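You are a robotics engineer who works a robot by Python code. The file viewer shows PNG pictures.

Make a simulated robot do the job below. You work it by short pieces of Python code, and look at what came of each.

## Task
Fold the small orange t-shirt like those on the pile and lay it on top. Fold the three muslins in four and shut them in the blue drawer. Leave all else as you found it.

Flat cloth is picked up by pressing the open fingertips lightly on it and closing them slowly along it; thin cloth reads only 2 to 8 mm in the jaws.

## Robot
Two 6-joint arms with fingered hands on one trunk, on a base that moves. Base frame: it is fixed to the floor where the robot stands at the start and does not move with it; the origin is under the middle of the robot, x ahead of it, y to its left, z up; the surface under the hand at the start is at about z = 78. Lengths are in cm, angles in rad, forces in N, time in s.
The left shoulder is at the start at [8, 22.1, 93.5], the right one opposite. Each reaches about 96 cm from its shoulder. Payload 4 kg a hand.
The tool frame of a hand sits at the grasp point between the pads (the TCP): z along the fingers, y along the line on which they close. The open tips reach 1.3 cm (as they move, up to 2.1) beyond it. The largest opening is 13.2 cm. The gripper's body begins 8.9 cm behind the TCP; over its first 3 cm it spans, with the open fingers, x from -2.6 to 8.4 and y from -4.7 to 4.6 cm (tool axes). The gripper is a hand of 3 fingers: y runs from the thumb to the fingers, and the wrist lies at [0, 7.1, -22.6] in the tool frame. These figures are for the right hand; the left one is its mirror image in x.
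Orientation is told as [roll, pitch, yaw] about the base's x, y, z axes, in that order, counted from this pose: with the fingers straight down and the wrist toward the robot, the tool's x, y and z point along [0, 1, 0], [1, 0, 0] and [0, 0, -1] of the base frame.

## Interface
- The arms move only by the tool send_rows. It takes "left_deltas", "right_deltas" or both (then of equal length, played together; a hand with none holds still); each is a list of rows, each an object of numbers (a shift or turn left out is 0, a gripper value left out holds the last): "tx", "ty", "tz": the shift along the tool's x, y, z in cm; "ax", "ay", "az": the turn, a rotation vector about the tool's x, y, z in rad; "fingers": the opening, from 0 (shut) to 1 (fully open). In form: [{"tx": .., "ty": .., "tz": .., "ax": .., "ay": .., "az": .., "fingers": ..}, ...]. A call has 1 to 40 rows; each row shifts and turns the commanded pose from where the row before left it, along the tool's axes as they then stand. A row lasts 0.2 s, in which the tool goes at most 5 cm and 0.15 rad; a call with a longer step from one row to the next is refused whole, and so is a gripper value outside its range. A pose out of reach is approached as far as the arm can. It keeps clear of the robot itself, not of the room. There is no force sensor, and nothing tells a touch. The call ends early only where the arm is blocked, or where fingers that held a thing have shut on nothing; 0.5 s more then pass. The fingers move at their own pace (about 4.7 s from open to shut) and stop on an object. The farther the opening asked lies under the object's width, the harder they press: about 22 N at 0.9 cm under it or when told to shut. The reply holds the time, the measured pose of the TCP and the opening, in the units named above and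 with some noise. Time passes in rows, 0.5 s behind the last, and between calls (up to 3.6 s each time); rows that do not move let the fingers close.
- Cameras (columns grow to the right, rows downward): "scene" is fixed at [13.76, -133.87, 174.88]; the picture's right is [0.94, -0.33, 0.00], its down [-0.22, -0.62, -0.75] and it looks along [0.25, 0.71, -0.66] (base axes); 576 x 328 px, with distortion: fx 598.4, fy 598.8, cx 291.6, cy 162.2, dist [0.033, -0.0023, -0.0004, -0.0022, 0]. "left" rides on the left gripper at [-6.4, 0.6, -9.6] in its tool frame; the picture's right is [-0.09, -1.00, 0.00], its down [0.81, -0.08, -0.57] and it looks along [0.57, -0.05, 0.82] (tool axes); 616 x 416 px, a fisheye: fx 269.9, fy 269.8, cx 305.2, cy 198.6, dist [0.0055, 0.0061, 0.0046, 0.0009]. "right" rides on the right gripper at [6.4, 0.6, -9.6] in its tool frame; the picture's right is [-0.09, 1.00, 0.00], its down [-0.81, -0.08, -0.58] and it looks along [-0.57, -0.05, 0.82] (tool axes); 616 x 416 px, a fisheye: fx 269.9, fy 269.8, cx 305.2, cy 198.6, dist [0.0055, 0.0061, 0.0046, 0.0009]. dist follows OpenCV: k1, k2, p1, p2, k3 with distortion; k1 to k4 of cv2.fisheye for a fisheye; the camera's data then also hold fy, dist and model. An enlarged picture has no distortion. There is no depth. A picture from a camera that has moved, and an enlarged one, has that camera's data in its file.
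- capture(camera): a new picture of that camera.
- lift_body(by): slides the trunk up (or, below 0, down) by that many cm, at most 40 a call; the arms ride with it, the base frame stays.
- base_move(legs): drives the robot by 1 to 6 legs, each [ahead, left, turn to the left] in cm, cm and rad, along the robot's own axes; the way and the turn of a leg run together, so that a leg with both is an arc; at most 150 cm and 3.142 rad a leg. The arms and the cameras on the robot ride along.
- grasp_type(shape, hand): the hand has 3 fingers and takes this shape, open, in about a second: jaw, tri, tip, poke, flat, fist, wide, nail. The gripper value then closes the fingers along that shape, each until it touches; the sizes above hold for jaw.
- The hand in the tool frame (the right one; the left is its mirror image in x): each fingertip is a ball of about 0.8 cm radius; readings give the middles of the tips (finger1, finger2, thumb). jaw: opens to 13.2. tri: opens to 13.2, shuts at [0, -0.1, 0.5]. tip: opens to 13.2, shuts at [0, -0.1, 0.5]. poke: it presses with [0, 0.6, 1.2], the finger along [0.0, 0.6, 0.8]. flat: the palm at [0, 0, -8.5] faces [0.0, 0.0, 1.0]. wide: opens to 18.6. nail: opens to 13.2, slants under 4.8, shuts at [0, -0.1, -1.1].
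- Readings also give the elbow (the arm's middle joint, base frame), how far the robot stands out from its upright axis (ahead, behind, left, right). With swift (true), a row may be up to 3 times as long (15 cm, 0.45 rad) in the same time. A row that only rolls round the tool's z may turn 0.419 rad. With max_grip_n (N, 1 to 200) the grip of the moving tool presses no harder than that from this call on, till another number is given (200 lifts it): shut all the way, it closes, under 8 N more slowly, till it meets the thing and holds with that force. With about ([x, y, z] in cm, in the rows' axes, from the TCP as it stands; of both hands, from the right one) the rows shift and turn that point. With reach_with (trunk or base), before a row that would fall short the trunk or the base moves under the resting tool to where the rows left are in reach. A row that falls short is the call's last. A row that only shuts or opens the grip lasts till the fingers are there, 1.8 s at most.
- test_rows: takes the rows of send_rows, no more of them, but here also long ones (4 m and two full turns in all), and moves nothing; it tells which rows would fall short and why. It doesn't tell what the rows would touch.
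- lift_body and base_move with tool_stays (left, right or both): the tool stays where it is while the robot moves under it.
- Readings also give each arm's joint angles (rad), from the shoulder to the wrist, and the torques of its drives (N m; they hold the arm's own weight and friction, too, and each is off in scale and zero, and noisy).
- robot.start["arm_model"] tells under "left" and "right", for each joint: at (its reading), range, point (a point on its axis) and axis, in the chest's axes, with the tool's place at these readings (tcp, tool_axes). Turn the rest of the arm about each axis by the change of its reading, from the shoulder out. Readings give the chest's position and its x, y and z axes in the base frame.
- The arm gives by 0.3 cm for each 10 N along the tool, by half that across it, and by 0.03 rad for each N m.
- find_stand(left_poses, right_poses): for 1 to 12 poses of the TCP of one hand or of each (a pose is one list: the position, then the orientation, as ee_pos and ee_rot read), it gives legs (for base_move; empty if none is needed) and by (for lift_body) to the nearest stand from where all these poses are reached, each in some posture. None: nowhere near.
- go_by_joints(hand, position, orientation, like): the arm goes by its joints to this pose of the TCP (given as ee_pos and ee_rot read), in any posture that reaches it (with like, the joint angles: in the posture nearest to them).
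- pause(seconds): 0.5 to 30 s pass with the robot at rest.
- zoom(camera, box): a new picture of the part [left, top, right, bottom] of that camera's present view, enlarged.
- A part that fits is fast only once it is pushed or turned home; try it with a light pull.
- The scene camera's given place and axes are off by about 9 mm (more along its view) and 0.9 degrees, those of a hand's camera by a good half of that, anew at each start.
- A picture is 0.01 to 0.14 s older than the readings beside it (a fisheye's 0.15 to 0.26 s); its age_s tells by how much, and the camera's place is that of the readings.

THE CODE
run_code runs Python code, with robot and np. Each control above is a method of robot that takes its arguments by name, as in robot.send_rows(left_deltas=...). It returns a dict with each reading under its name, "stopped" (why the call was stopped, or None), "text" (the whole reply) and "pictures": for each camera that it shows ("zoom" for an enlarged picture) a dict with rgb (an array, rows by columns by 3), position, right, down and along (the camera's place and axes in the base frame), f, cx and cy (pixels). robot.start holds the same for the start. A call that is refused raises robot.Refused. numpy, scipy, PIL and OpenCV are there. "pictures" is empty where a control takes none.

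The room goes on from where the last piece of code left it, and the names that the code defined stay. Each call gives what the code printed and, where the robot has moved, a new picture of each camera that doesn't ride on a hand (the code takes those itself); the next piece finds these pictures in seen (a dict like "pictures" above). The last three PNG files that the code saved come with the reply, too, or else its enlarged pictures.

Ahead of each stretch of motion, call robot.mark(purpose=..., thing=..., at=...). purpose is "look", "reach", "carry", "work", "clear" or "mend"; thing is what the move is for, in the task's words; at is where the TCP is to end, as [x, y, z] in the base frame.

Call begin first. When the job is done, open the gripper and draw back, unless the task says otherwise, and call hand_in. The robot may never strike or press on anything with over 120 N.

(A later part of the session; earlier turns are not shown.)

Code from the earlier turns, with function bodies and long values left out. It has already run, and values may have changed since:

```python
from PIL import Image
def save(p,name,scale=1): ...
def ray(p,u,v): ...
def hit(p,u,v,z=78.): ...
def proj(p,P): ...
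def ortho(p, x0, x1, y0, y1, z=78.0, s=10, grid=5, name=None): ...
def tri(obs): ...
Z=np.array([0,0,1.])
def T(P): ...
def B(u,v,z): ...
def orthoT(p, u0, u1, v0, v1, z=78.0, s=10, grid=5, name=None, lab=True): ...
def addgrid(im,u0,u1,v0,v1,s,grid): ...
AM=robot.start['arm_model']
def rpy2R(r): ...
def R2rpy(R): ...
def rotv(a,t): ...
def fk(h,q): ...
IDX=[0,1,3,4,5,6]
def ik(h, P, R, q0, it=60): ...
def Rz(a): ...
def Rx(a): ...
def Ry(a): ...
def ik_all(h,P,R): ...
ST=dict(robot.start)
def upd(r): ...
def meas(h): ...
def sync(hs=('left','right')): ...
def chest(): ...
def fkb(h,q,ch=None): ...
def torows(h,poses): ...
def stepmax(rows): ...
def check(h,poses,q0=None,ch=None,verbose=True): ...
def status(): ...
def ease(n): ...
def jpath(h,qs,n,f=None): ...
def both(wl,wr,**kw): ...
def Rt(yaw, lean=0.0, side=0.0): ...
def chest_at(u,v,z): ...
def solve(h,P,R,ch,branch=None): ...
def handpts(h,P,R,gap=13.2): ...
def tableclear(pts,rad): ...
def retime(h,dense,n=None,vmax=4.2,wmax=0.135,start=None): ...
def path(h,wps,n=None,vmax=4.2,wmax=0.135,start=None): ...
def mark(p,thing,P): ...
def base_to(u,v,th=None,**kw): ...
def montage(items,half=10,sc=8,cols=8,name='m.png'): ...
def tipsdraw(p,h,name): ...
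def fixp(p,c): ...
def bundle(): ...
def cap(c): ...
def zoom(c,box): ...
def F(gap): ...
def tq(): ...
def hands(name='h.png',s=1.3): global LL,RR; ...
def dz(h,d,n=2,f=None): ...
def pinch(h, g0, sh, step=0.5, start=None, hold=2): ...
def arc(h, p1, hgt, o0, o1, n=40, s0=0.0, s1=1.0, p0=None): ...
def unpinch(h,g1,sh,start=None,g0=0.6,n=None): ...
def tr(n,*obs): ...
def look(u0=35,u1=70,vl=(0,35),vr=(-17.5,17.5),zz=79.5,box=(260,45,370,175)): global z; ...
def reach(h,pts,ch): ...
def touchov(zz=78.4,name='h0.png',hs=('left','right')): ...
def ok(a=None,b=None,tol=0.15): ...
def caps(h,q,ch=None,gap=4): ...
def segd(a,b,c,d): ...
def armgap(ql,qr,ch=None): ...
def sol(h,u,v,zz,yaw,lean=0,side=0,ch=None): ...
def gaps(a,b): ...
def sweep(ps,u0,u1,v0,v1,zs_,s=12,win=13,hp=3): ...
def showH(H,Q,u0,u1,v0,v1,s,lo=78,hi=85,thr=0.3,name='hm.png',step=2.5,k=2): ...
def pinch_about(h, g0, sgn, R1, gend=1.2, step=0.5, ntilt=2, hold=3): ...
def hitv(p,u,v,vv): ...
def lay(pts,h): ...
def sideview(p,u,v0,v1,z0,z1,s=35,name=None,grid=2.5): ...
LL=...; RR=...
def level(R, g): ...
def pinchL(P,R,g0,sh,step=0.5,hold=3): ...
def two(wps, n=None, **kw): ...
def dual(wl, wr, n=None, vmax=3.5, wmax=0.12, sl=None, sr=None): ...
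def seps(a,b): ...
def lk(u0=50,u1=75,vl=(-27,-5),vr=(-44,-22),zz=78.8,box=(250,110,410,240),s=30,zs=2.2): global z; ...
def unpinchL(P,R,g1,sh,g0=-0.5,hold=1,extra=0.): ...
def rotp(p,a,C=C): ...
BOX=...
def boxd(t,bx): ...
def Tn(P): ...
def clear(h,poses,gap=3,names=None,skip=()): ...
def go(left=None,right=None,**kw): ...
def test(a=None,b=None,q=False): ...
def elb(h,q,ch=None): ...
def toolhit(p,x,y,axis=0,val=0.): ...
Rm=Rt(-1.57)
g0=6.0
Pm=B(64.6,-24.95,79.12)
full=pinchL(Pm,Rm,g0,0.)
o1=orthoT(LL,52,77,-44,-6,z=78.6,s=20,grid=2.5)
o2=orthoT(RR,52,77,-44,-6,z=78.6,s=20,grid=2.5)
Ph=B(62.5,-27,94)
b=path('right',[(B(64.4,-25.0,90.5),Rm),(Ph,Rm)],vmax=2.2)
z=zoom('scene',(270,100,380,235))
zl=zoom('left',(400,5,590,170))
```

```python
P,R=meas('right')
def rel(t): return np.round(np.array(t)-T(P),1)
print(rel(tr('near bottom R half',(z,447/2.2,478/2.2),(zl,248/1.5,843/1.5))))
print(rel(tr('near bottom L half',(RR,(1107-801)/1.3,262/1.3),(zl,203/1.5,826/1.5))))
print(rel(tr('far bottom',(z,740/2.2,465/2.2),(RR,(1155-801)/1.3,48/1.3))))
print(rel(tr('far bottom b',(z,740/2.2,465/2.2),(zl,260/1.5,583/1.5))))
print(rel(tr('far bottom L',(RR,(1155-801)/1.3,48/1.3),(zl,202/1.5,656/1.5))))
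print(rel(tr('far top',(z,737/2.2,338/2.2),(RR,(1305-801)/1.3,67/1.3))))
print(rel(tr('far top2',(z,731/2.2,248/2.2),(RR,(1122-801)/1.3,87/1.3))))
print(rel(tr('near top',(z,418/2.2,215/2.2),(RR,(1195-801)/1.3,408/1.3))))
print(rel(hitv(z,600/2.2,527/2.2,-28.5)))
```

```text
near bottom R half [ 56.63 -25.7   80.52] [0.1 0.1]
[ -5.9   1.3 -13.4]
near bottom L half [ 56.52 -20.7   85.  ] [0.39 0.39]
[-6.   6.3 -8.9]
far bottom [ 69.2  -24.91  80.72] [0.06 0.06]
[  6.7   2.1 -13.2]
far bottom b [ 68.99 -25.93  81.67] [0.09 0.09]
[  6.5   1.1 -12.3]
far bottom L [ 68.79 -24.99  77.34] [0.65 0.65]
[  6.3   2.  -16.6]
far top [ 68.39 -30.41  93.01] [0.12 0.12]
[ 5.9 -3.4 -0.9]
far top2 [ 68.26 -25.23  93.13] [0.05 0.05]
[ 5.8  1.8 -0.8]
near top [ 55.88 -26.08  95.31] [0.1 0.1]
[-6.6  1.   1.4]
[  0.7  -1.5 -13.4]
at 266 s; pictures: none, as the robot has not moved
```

```python
def hmodel(P,R,gap=1.0,h='right'):
    sx=1 if h=='right' else -1; g=gap/2+0.85; k=4.4+0.33*gap; pts=[]
    def seg(a,b,r,n=5):
        for s in np.linspace(0,1,n): pts.append(list(np.array(a)*(1-s)+np.array(b)*s)+[r])
    for x,sg in ((1.2,1),(-1.2,1),(0,-1)):
        seg((x,sg*g,0.5),(x,sg*k,-4.5),0.95); seg((x,sg*k,-4.5),(x,sg*3.3,-8.8),1.05)
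    seg((0,-2,-11.3),(0,2,-11.3),2.8); seg((0,0,-14),(0,3.5,-17),3.3); seg((0,7.1,-22.6),(0,7.1,-22.6),6.8,1)
    for y in (-0.7,1.9):
        for x,zz in ((7.4,-8.9),(5.5,-10.3),(8.6,-10.7)): pts.append([x*sx,y,zz,0.05])
    seg((2.5*sx,0.6,-12.5),(6*sx,0.6,-11.5),0.8)
    for y in (-2.2,0,2.2):
        for zz in (-12,-13.5,-15): pts.append([-4.3*sx,y,zz,0.05])
    L=np.array(pts); return Tn(L[:,:3]@R.T+P),L[:,3]
BOX['top']=((63.0,100),(-90.5,-48),(90.2,91.95)); BOX['floor']=((52,95),(-89,-49),(79,80.45))
def hclear(poses,gap=1.0,names=('top','front','lwall','rwall','floor','pile'),h='right'):
    res={}
    for k,p in enumerate(poses):
        t,r=hmodel(p[0],p[1],gap,h)
        for n in names:
            d=boxd(t,BOX[n])-r; i=int(d.argmin())
            if n not in res or d[i]<res[n][0]: res[n]=(round(float(d[i]),1),k,i)
    return res
Y=-np.pi/2
def W(u,v,zz,psi,lean=0.,side=0.,f=None): return (B(u,v,zz),Rt(Y-psi,lean,side),f)
wp=[W(57,-81,107,1.1,0.05),W(57,-81.5,102,1.1,0.05),W(57.6,-82.5,98,0.8,0.05),W(59.3,-84,94.3,0.25,0.05),W(59.8,-82.5,91.5,0.05,0.1,-0.15),W(60.2,-78,88,0,0.18,-0.42),W(60.3,-73.5,85,0,0.22,-0.62)]
for bu,bv,cz in ((3.3,-30,140.5),(3.3,-30,150),(5,-45,140.5),(10,-50,140.5),(12,-55,140.5),(12,-55,146),(8,-55,140.5)):
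    ch=chest_at(bu,bv,cz); s=''
    for w in wp:
        t=T(w[0]); Rc=ch[1].T@w[1]; Pc=ch[1].T@(w[0]-ch[0])
        q,e=ik('right',Pc,Rc,[0.3,0.2,0,1.8,0.6,-1.4,2.0]); rg=np.array(AM['right']['range']); m=np.minimum(q-rg[:,0],rg[:,1]-q)[IDX].min()
        s+=' %.1f/%.2f/%.0f'%(e,m,elb('right',q,ch))
    print((bu,bv,cz),s)
print(hclear(wp), hclear(wp[-1:],5))
```

```text
(3.3, -30, 140.5)  0.0/0.17/38 0.0/0.26/36 0.0/0.19/38 0.0/0.01/42 0.0/0.02/40 0.0/0.20/33 0.0/0.40/28
(3.3, -30, 150)  0.0/0.35/35 0.0/0.45/34 0.0/0.38/36 0.0/0.23/42 0.0/0.26/40 0.0/0.47/33 0.0/0.68/29
(5, -45, 140.5)  0.0/0.16/31 0.0/0.28/29 0.0/0.23/29 0.0/0.01/33 0.0/0.02/31 0.0/0.22/26 0.0/0.40/23
(10, -50, 140.5)  0.0/0.13/26 0.0/0.26/23 0.0/0.22/23 0.3/0.00/27 0.0/0.01/25 0.0/0.22/21 0.0/0.39/19
(12, -55, 140.5)  0.0/0.14/23 0.0/0.22/20 0.0/0.26/20 0.0/0.03/24 0.0/0.04/22 0.0/0.25/19 0.0/0.39/18
(12, -55, 146)  0.0/0.22/19 0.0/0.31/17 0.0/0.40/18 0.0/0.14/22 0.0/0.18/21 0.0/0.40/18 0.0/0.55/18
(8, -55, 140.5)  0.0/0.18/26 0.0/0.32/23 0.0/0.29/23 0.0/0.07/27 0.0/0.08/25 0.0/0.26/22 0.0/0.41/21
{'top': (0.9, 5, 1), 'front': (1.7, 6, 52), 'lwall': (13.4, 6, 30), 'rwall': (4.6, 4, 10), 'floor': (2.4, 6, 20), 'pile': (7.0, 6, 30)} {'top': (1.0, 0, 41), 'front': (1.7, 0, 52), 'lwall': (13.4, 0, 30), 'rwall': (11.2, 0, 10), 'floor': (1.3, 0, 20), 'pile': (7.0, 0, 30)}
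at 266 s; pictures: none, as the robot has not moved
```

```python
mark('carry','pink muslin',B(60.3,-73.5,85))
upd(robot.lift_body(by=12.5)); sync(); status()
b=path('right',[W(60,-48,107.5,0.35,0.03),W(57.5,-70,107.5,0.9,0.05),W(57,-81,106.5,1.1,0.05)],vmax=3.5)
if ok(b=b) and test(b=b): go(right=b); status()
hands('h0.png')
zr=zoom('right',(150,20,520,330)); save(zr,'zr.png',1.8)
```

```text
left T [ 50.78 -10.32 105.47] err [0. 0. 0.] rot err 0.000 gap 1.62 q [ 0.16 -0.26  0.    2.2   0.75 -1.57  1.22]
right T [ 62.45 -27.05 106.34] err [0. 0. 0.] rot err 0.000 gap 0.71 q [-0.34  0.47  0.    1.44  0.65 -1.62  2.04]
t 268.0 chest [  3.7  -29.76 153.06] stopped None
right maxerr 0.01 margins [1.16 1.38 0.74 2.19 0.28 0.87] dq 0.07 elbow zmin 117.4 qend [ 0.7   0.36  0.    1.59  0.67 -1.59  2.1 ]
left T [ 50.81 -10.44 105.57] err [ 0.02 -0.12  0.1 ] rot err 0.001 gap 1.62 q [ 0.16 -0.25  0.    2.2   0.75 -1.57  1.22]
right T [ 56.87 -80.98 106.52] err [-0.13  0.02  0.02] rot err 0.007 gap 0.7 q [ 0.71  0.36  0.    1.61  0.67 -1.6   2.11]
t 272.9 chest [  3.67 -29.95 153.05] stopped None
at 273 s; pictures: scene, h0.png, zr.png
```

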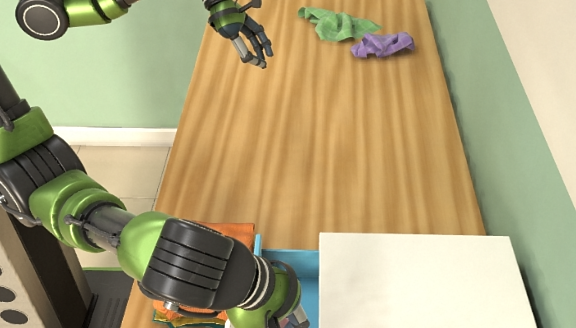

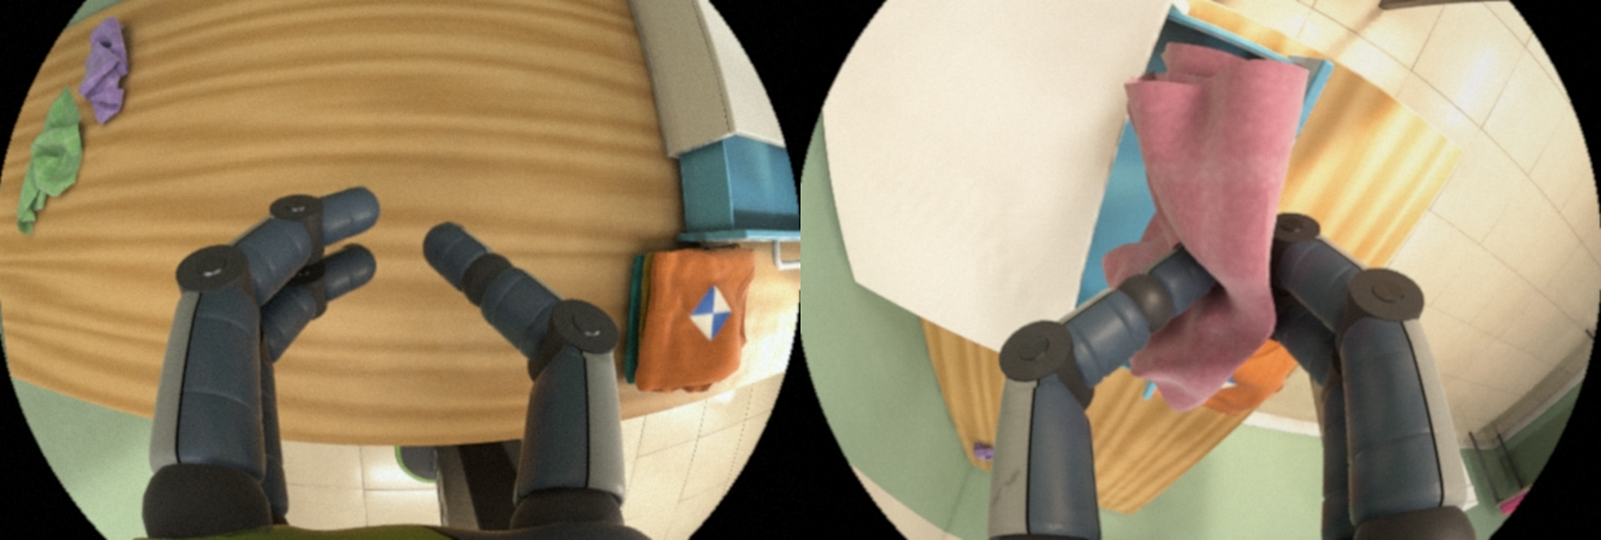

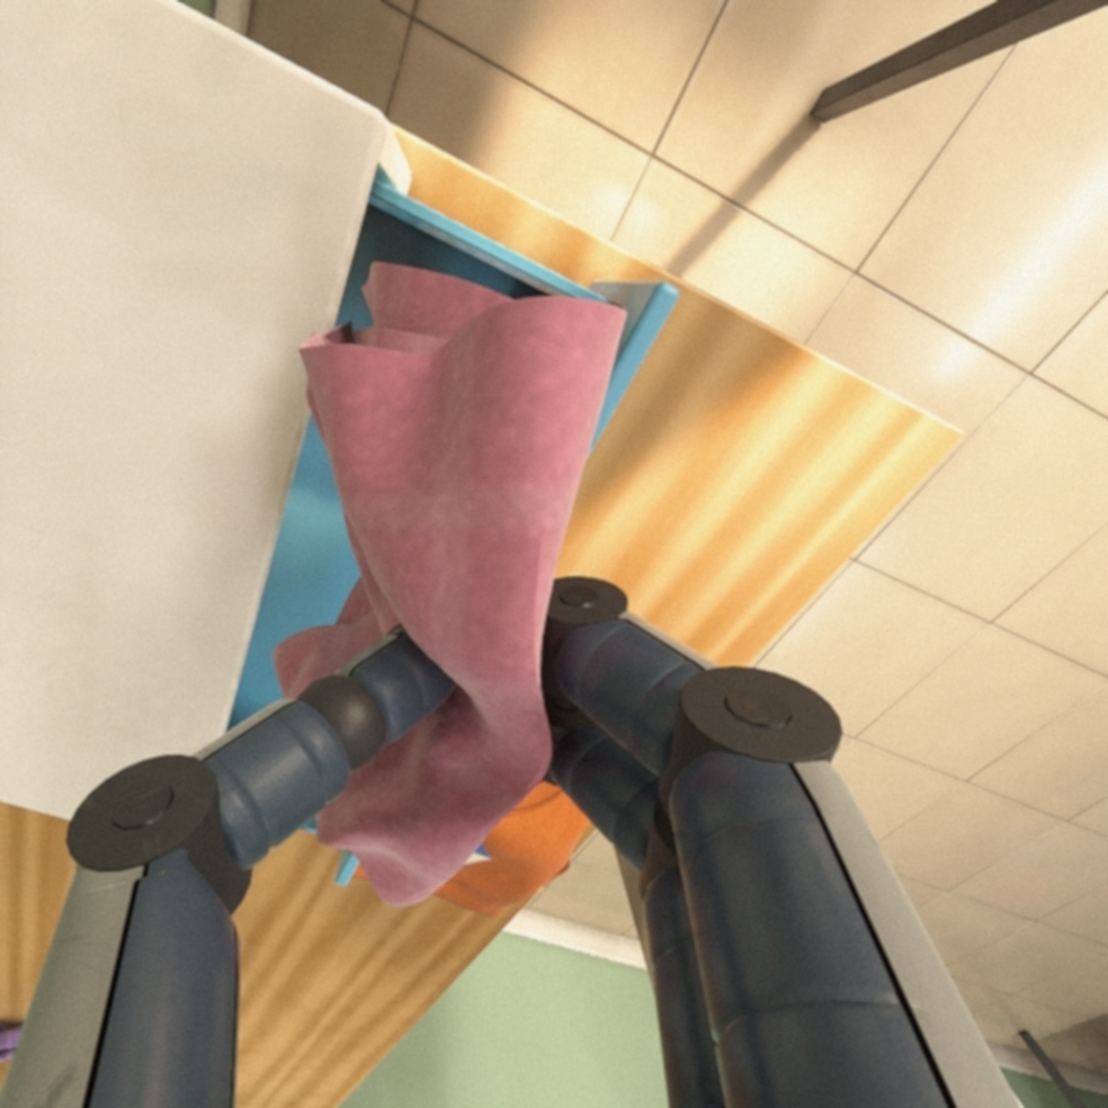

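```python
print('case corner',T(hit(zr,383/1.8,113/1.8,91.9)),'case edge',T(hit(zr,232/1.8,722/1.8,91.9)))
print('front right',T(hit(zr,668/1.8,286/1.8,91.15)))
print('wall inner top',T(hit(zr,372/1.8,195/1.8,88.4)),T(hit(zr,560/1.8,290/1.8,88.4)))
print('far corner',T(hit(zr,372/1.8,264/1.8,93.5)),'near L',T(hit(zr,276/1.8,660/1.8,94)))
```

```text
case corner [ 62.86 -90.25  91.9 ] case edge [ 62.66 -62.18  91.9 ]
front right [ 51.62 -89.77  91.15]
wall inner top [ 63.06 -88.35  88.4 ] [ 54.81 -88.31  88.4 ]
far corner [ 61.75 -86.45  93.5 ] near L [ 61.05 -69.44  94.  ]
at 273 s; pictures: none, as the robot has not moved
```

```python
b=path('right',[W(56.6,-81,102,1.1,0.05),W(57.3,-81.5,98.5,0.82,0.04),W(58.6,-82.5,95.6,0.4,0.02),W(59.4,-83.3,94.2,0.12,0.0)],vmax=2.0,wmax=0.1)
print(hclear(b))
if ok(b=b) and test(b=b): go(right=b); status()
hands('h0.png')
zr=zoom('right',(150,20,520,330)); save(zr,'zr.png',1.8)
```

```text
{'top': (2.2, 14, 0), 'front': (5.1, 10, 10), 'lwall': (29.4, 12, 25), 'rwall': (5.5, 14, 0), 'floor': (12.3, 14, 0), 'pile': (21.3, 14, 25)}
right maxerr 0.02 margins [1.16 1.42 0.56 2.14 0.27 0.91] dq 0.11 elbow zmin 118.9 qend [ 0.68  0.75  0.    0.59  0.58 -1.73  0.99]
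left T [ 50.81 -10.46 105.58] err [ 0.02 -0.14  0.11] rot err 0.001 gap 1.62 q [ 0.16 -0.26  0.    2.2   0.75 -1.57  1.22]
right T [ 59.29 -83.28  94.17] err [-0.11  0.02 -0.03] rot err 0.006 gap 0.7 q [ 0.69  0.72  0.    0.65  0.59 -1.75  1.  ]
t 276.3 chest [  3.74 -29.99 153.05] stopped None
at 276 s; pictures: scene, h0.png, zr.png
```

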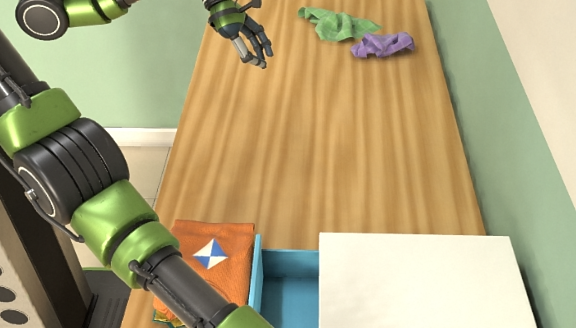

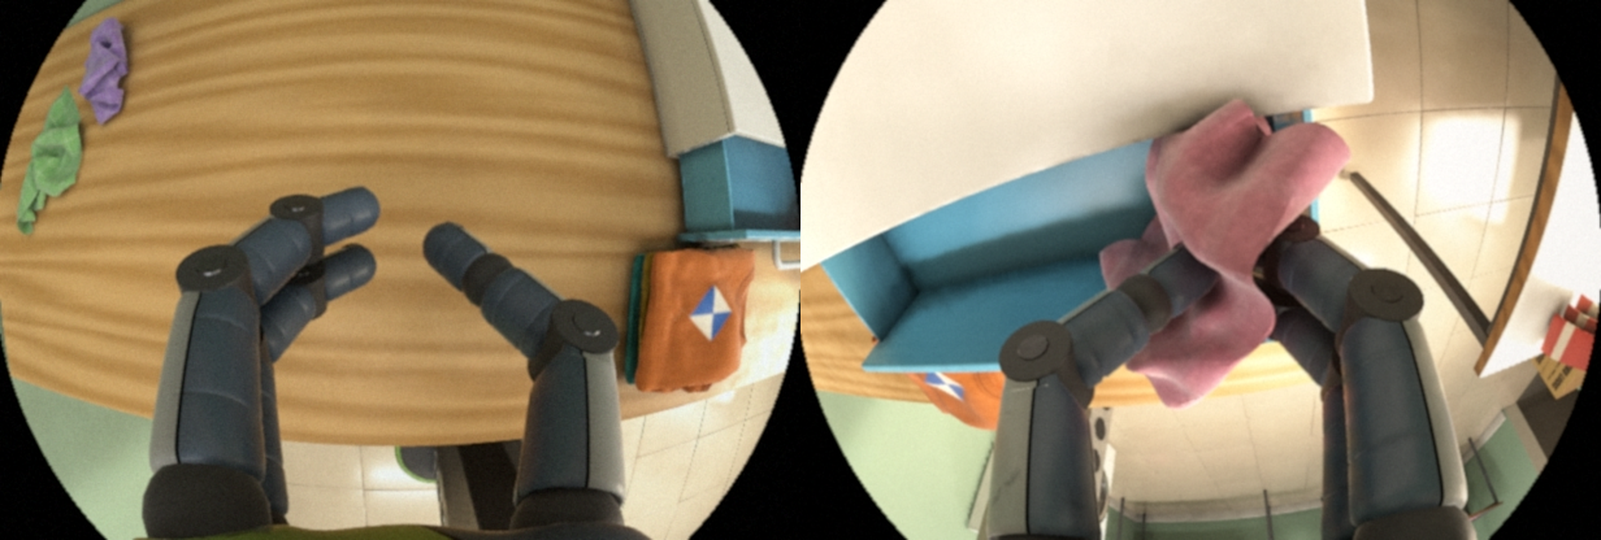

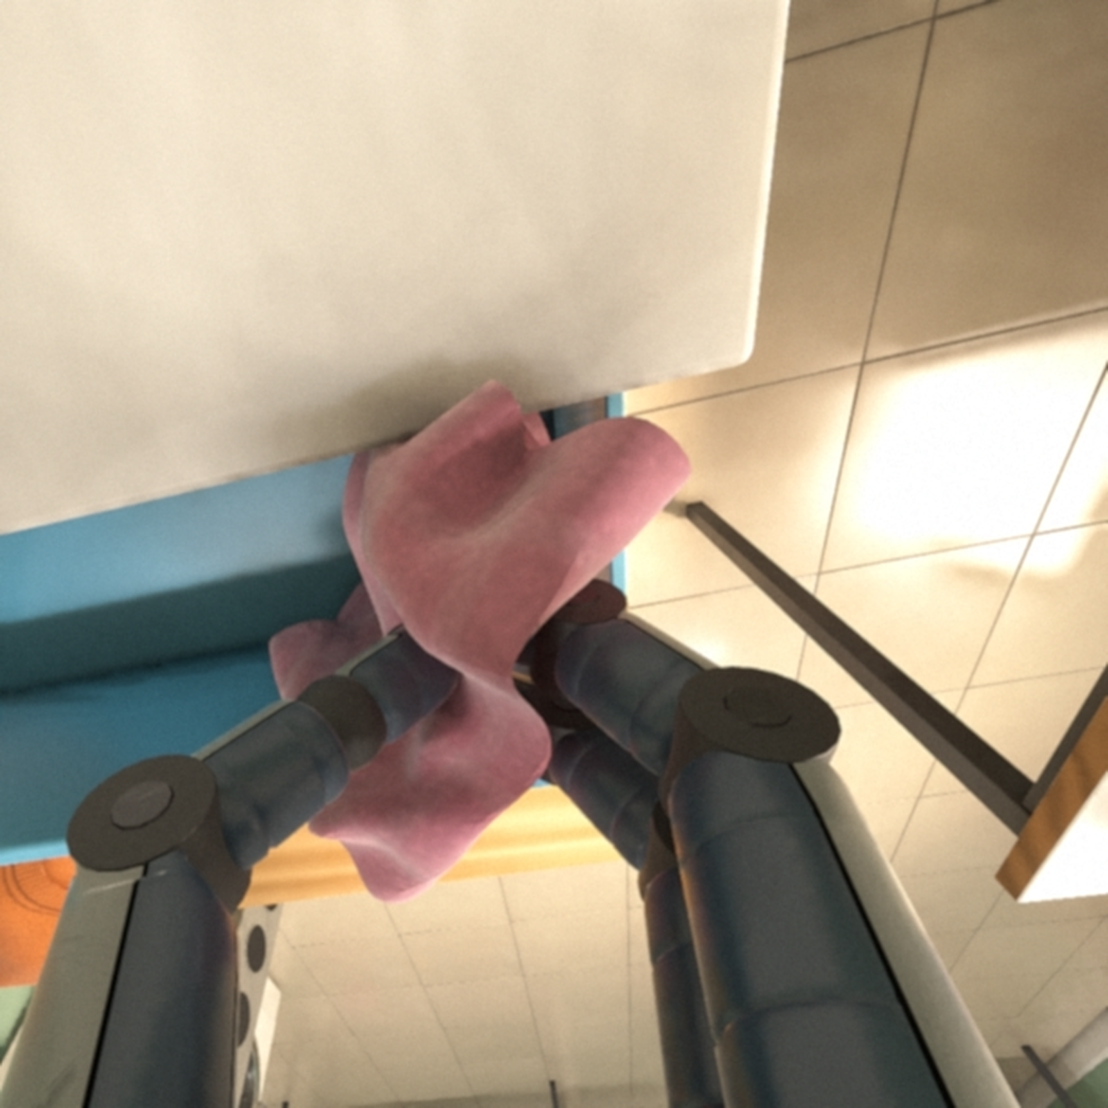

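```python
b=path('right',[W(59.6,-82.3,92.5,0.05,0.0,-0.08),W(59.8,-80,90.2,0,0.03,-0.22),W(60,-77.3,88.2,0,0.1,-0.38)],vmax=1.6,wmax=0.08)
print(hclear(b))
if ok(b=b) and test(b=b): go(right=b); status()
hands('h0.png')
zr=zoom('right',(150,20,520,330)); save(zr,'zr.png',1.8)
```

```text
{'top': (1.0, 7, 1), 'front': (5.2, 2, 10), 'lwall': (20.5, 7, 25), 'rwall': (5.2, 1, 0), 'floor': (5.8, 7, 20), 'pile': (12.1, 7, 25)}
right maxerr 0.01 margins [1.19 1.43 0.57 2.29 0.28 1.99] dq 0.08 elbow zmin 120.3 qend [ 0.47  0.41  0.    1.01  0.32 -1.51  1.02]
left T [ 50.81 -10.42 105.56] err [ 0.03 -0.1   0.09] rot err 0.001 gap 1.62 q [ 0.16 -0.25  0.    2.2   0.75 -1.57  1.22]
right T [ 59.93 -77.25  88.27] err [-0.07  0.05  0.07] rot err 0.006 gap 0.7 q [ 0.48  0.41  0.    1.03  0.33 -1.52  1.01]
t 278.3 chest [  3.71 -29.91 153.06] stopped None
at 278 s; pictures: scene, h0.png, zr.png
```

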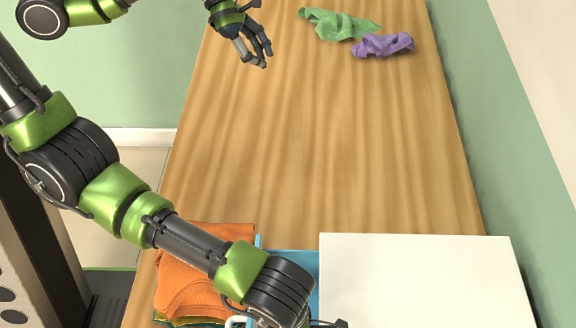

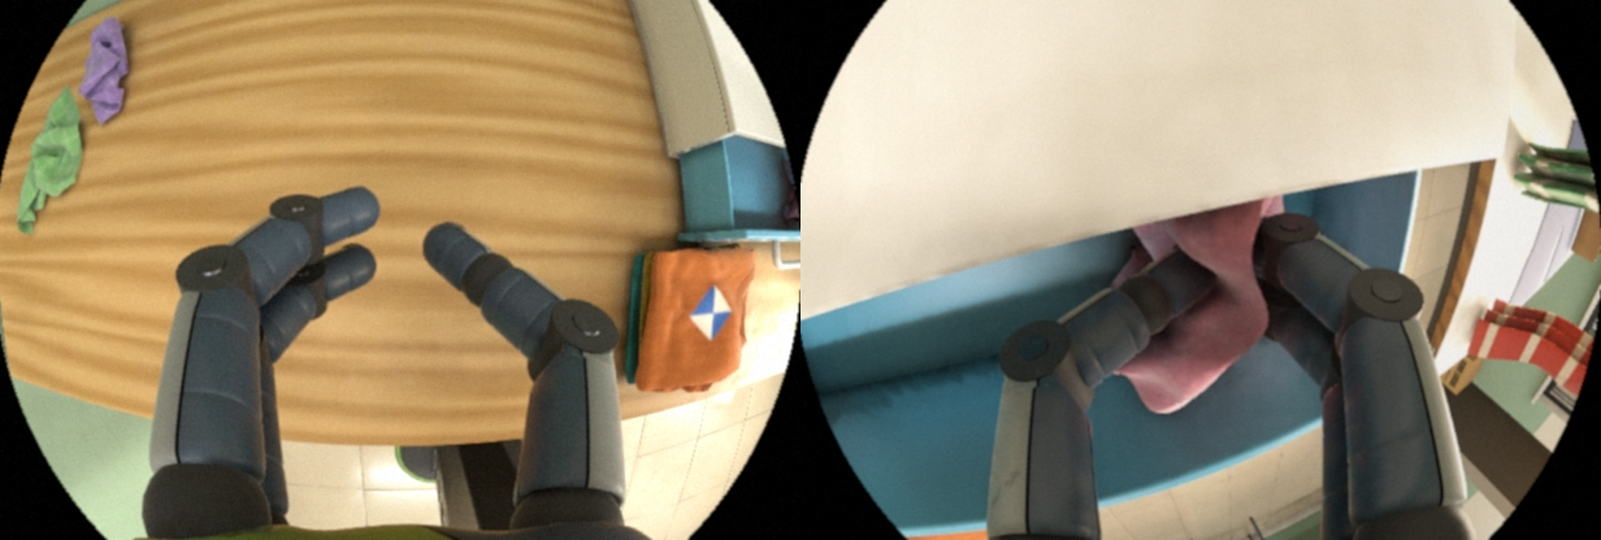

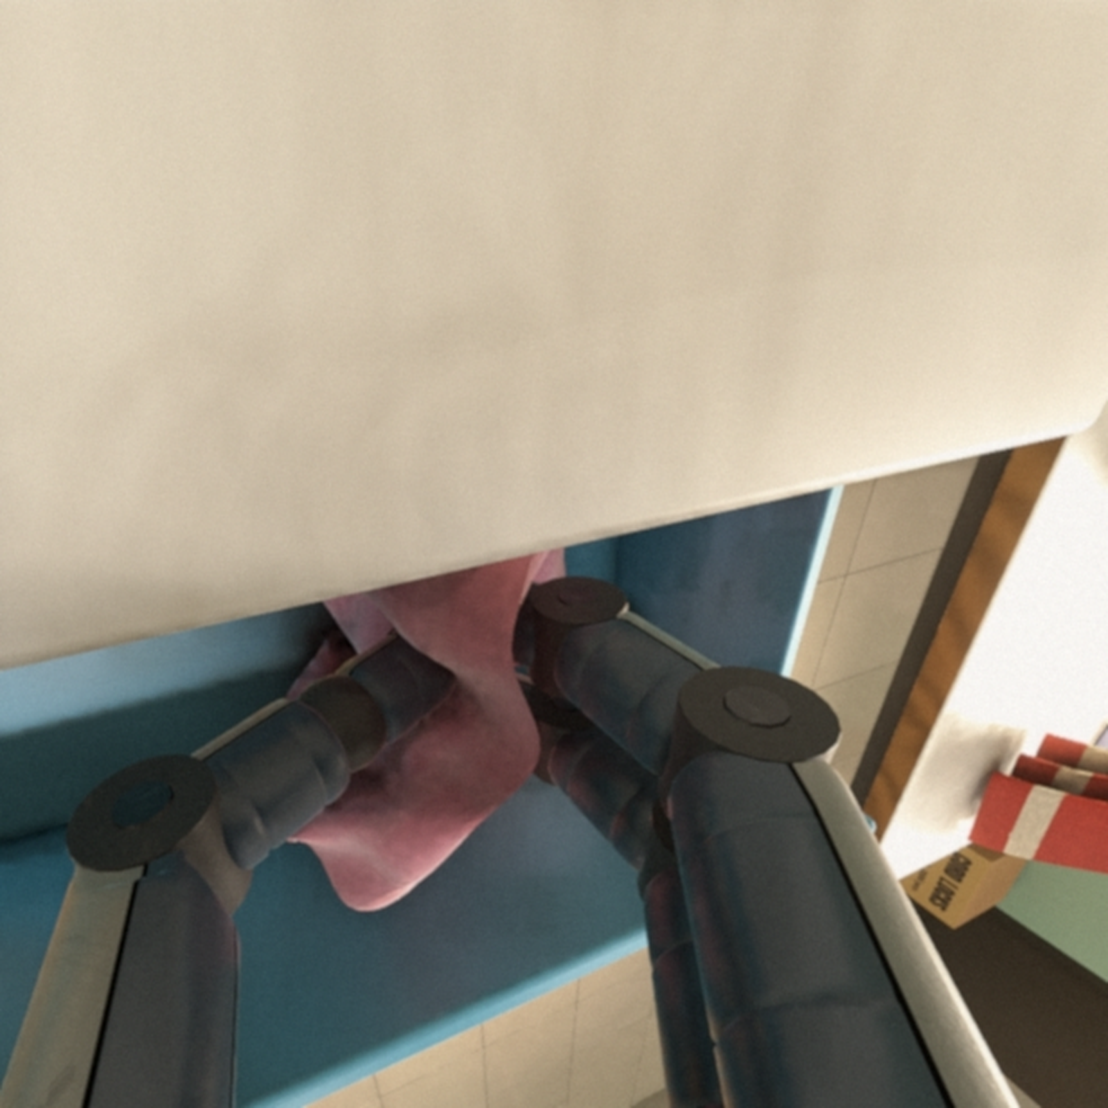

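```python
def bright(im,g=0.6): return (255*(im/255.)**g).astype(np.uint8)
zr2=zoom('right',(215,140,385,330)); 
print(T(hit(zr,335/1.8,635/1.8,81)),T(hit(zr,290/1.8,695/1.8,81)),T(hit(zr,562/1.8,555/1.8,81)),T(hit(zr,540/1.8,780/1.8,81)))
zl=zoom('left',(545,110,612,200))
save(np.hstack([bright(zr2['rgb']),bright(zl['rgb'])]),'zr.png',1.3)
```

```text
[ 57.44 -76.34  81.  ] [ 55.63 -74.44  81.  ] [ 58.38 -85.15  81.  ] [ 47.6  -84.35  81.  ]
at 278 s; pictures: zr.png
```

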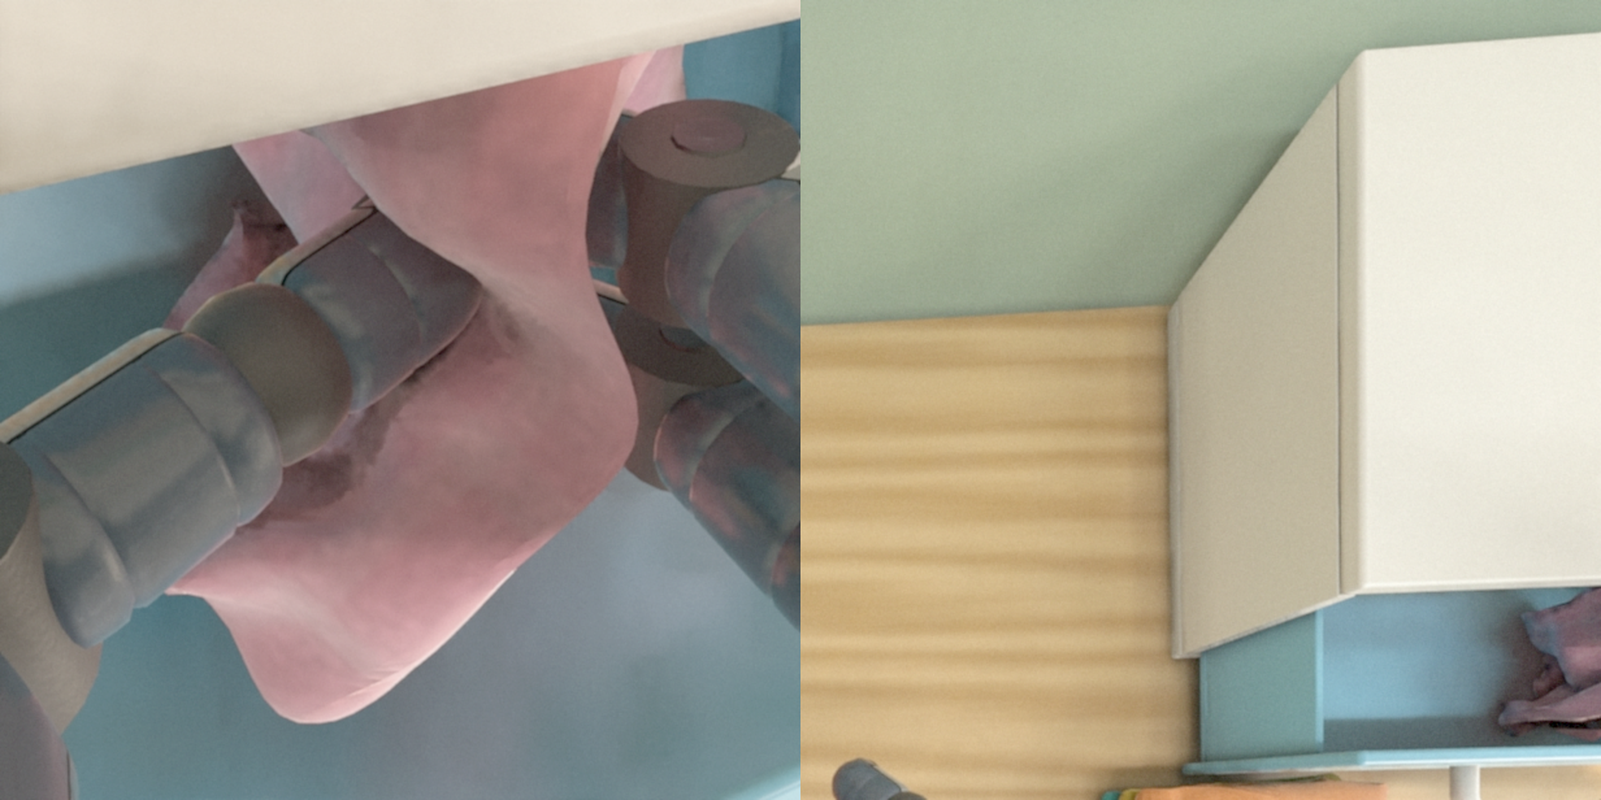

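```python
zl=zoom('left',(590,150,615,190))
save(bright(zl['rgb'],0.55),'zl.png',1.8)
print(zl['f'],zl['cx'],zl['cy'])
```

```text
294.2 -15.1 630.8
at 278 s; pictures: zl.png
```

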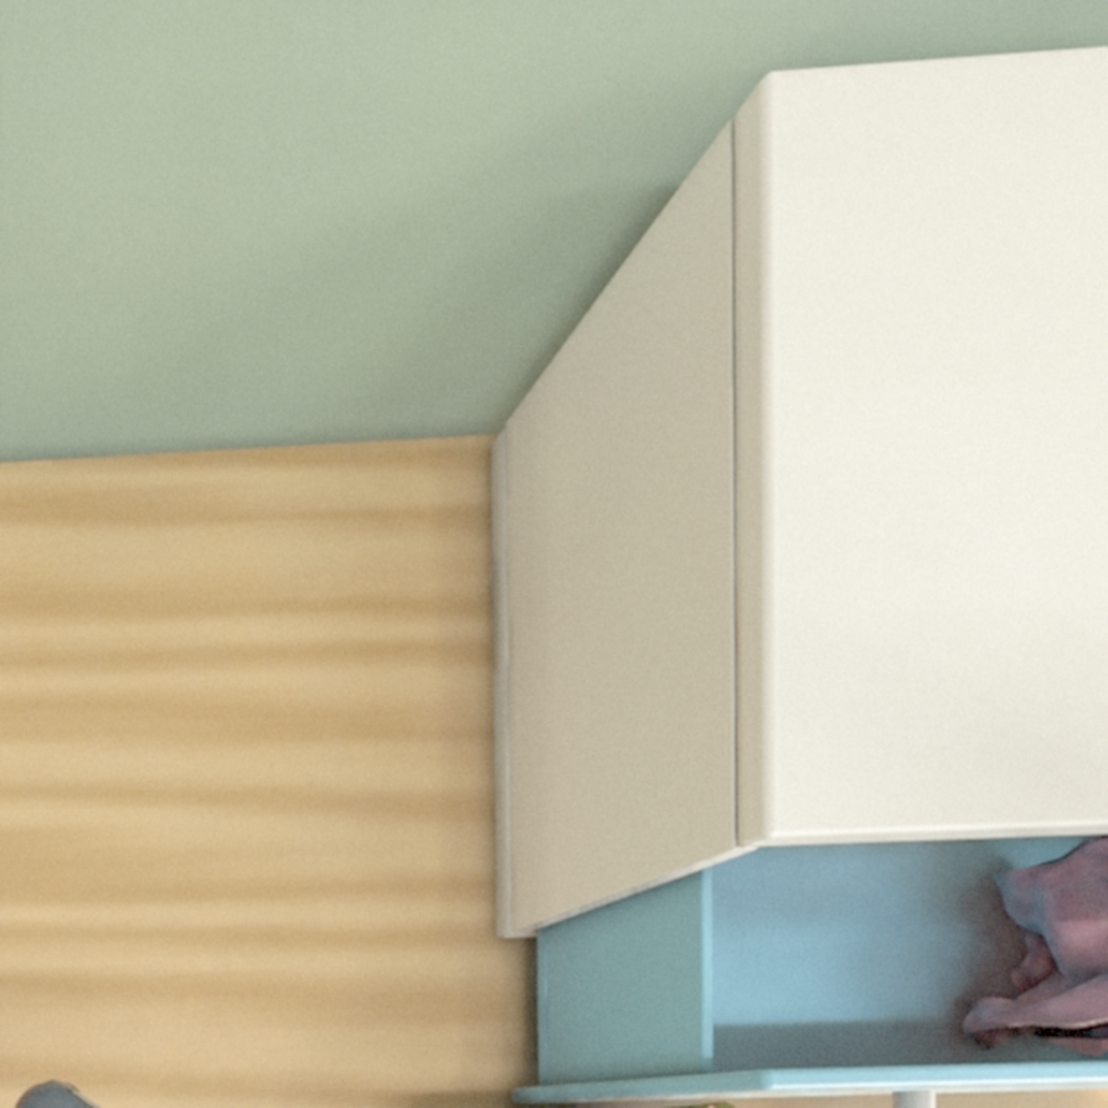

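```python
for x,y in ((965,1025),(980,1000),(985,1045),(1012,978),(1000,875),(1030,935)): print((x,y),T(hit(zl,x/1.8,y/1.8,81)))
im=bright(zl['rgb'],0.55)[450:600,510:616]; save(im,'zl.png',7)
```

```text
(965, 1025) [ 54.6  -74.77  81.  ]
(980, 1000) [ 56.18 -75.72  81.  ]
(985, 1045) [ 53.24 -76.02  81.  ]
(1012, 978) [ 57.51 -77.73  81.  ]
(1000, 875) [ 64.2  -77.02  81.  ]
(1030, 935) [ 60.24 -78.86  81.  ]
at 278 s; pictures: zl.png
```

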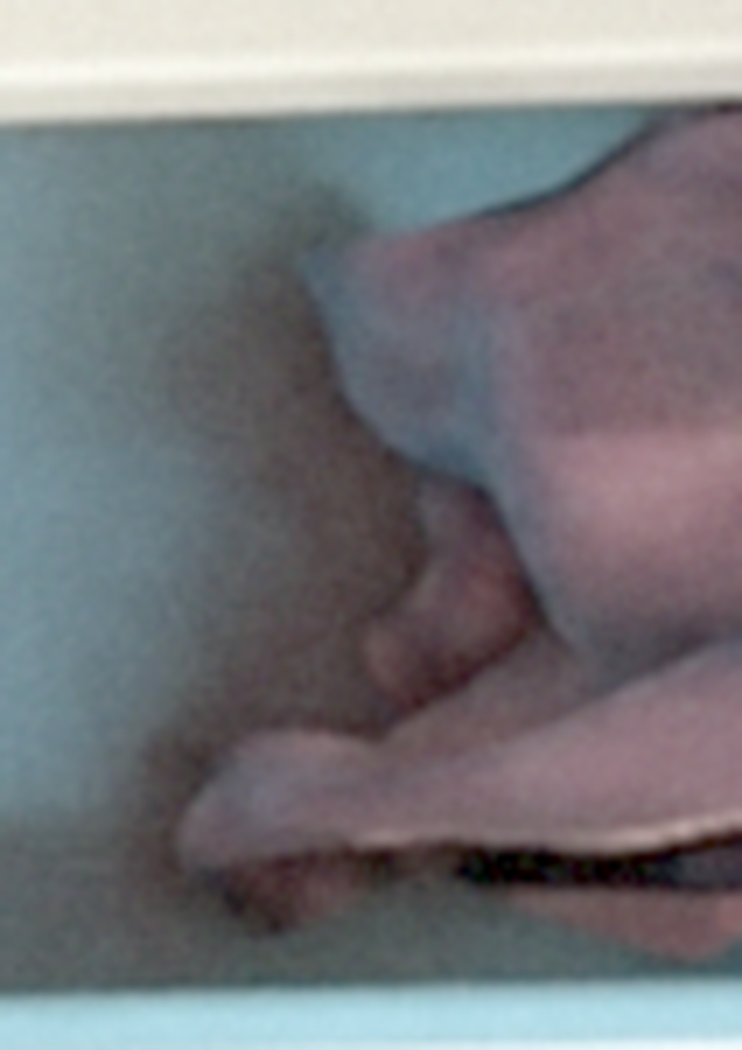

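```python
b=path('right',[W(60.1,-74.3,87.0,0,0.15,-0.5),W(60.3,-71.5,85.6,0,0.22,-0.6),W(60.4,-69.5,85.0,0,0.24,-0.63)],vmax=1.6,wmax=0.08)
print(hclear(b))
if ok(b=b) and test(b=b): go(right=b); status()
hands('h0.png')
zl=zoom('left',(545,110,612,200)); save(bright(zl['rgb'],0.55)[400:600,400:616],'zl.png',5)
z=zoom('scene',(240,240,340,327)); save(z,'z0.png',2)
```

```text
{'top': (1.0, 7, 41), 'front': (1.5, 7, 52), 'lwall': (9.5, 7, 30), 'rwall': (9.1, 0, 12), 'floor': (2.4, 7, 20), 'pile': (6.1, 7, 52)}
right maxerr 0.02 margins [1.41 1.38 0.99 2.55 0.51 1.85] dq 0.06 elbow zmin 117.4 qend [ 0.23  0.22  0.    1.15  0.13 -1.21  1.15]
left T [ 50.82 -10.38 105.56] err [ 0.03 -0.06  0.09] rot err 0.001 gap 1.62 q [ 0.16 -0.25  0.    2.2   0.75 -1.57  1.22]
right T [ 60.31 -69.42  85.01] err [-0.09  0.08  0.01] rot err 0.005 gap 0.7 q [ 0.23  0.21  0.    1.17  0.13 -1.22  1.16]
t 280.3 chest [  3.69 -29.86 153.05] stopped None
at 280 s; pictures: scene, h0.png, zl.png, z0.png
```

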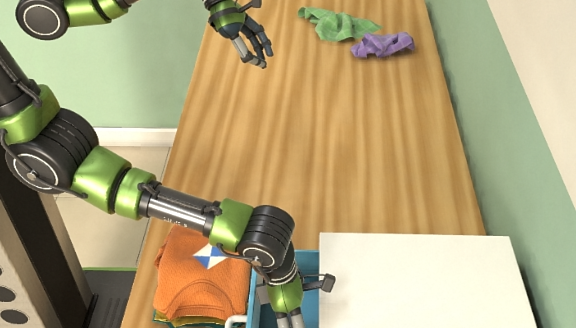

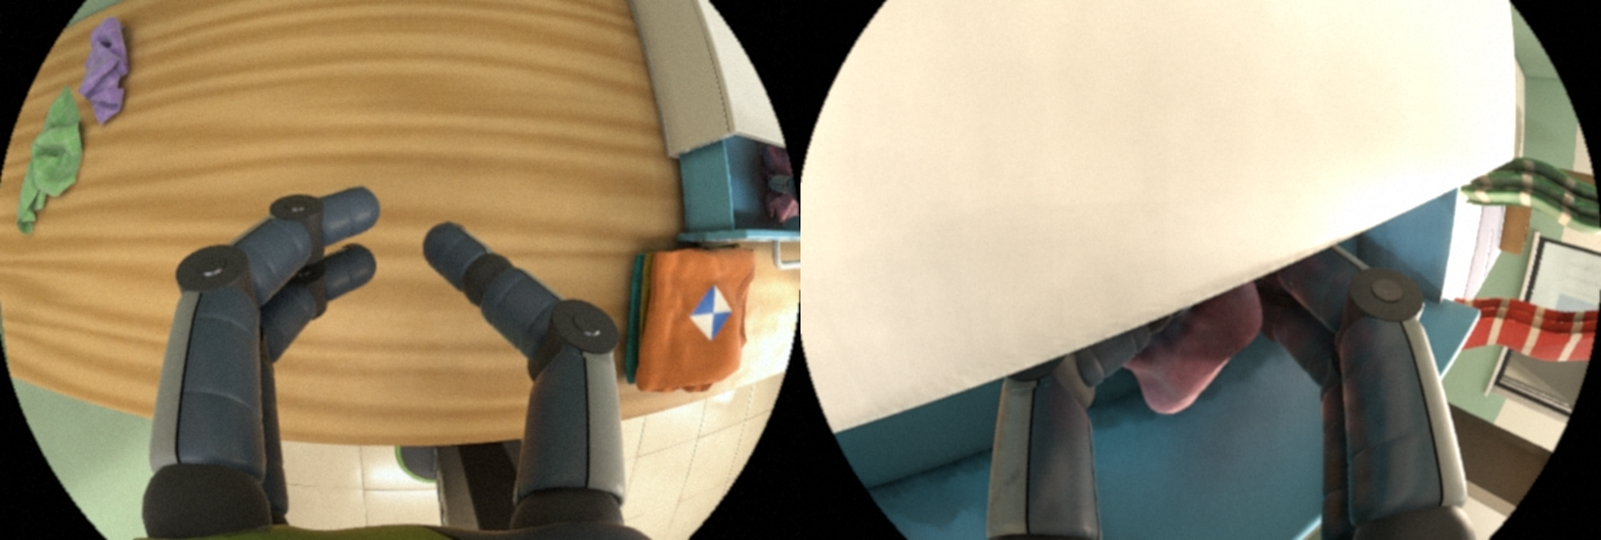

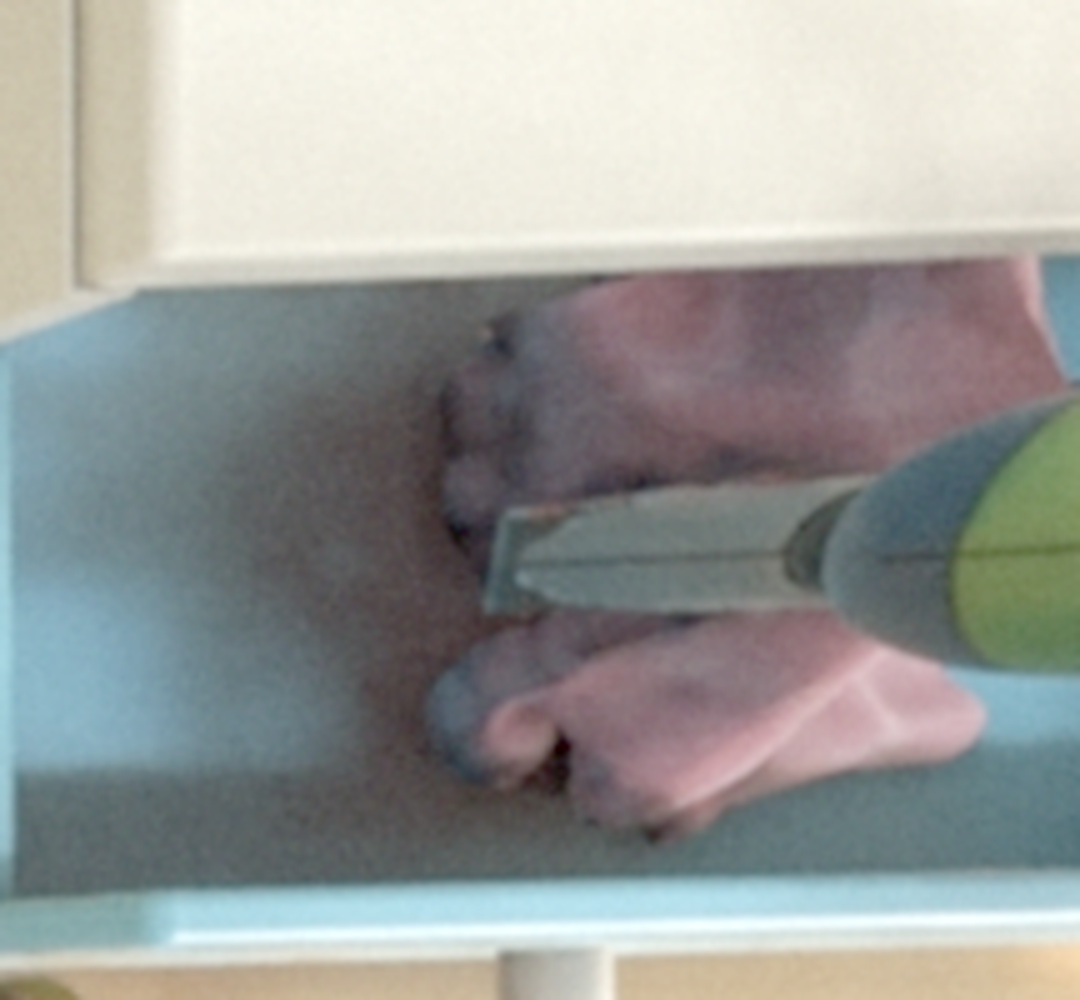

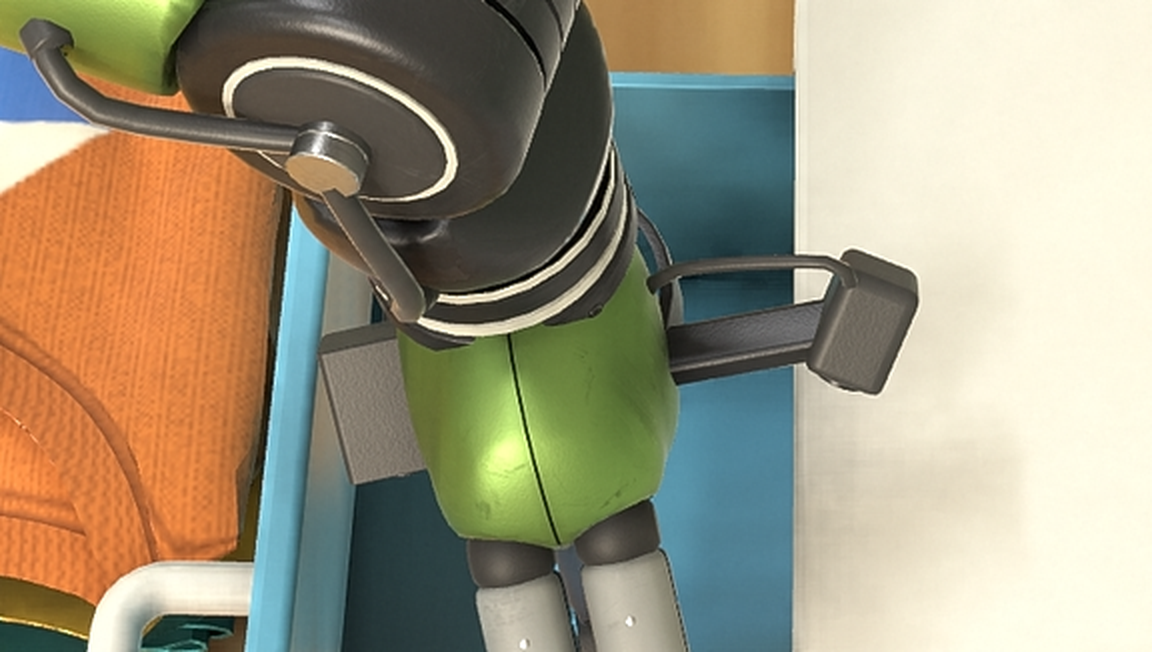

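```python
for nm,(x,y) in dict(knee=(430,715),k2=(520,735),k3=(600,800),k4=(660,830),tip=(985,715),far=(440,430),far2=(490,330),fartop=(1030,260)).items():
    print(nm,[T(hit(zl,x/5+400,y/5+400,zz)) for zz in (81,83.5,86)])
zr2=zoom('right',(200,180,400,350)); save(bright(zr2['rgb'],0.5),'zr.png',1.6)
```

```text
knee [array([ 56.17, -68.71,  81.  ]), array([ 55.8 , -64.68,  83.5 ]), array([ 55.42, -60.65,  86.  ])]
k2 [array([ 55.59, -70.81,  81.  ]), array([ 55.26, -66.63,  83.5 ]), array([ 54.92, -62.46,  86.  ])]
k3 [array([ 53.93, -72.66,  81.  ]), array([ 53.71, -68.36,  83.5 ]), array([ 53.5 , -64.05,  86.  ])]
k4 [array([ 53.14, -74.06,  81.  ]), array([ 52.98, -69.65,  83.5 ]), array([ 52.82, -65.25,  86.  ])]
tip [array([ 55.56, -81.6 ,  81.  ]), array([ 55.23, -76.68,  83.5 ]), array([ 54.9 , -71.75,  86.  ])]
far [array([ 63.02, -69.02,  81.  ]), array([ 62.17, -64.96,  83.5 ]), array([ 61.32, -60.91,  86.  ])]
far2 [array([ 65.35, -70.21,  81.  ]), array([ 64.34, -66.07,  83.5 ]), array([ 63.33, -61.93,  86.  ])]
fartop [array([ 66.35, -82.67,  81.  ]), array([ 65.27, -77.67,  83.5 ]), array([ 64.2 , -72.67,  86.  ])]
at 280 s; pictures: zr.png
```

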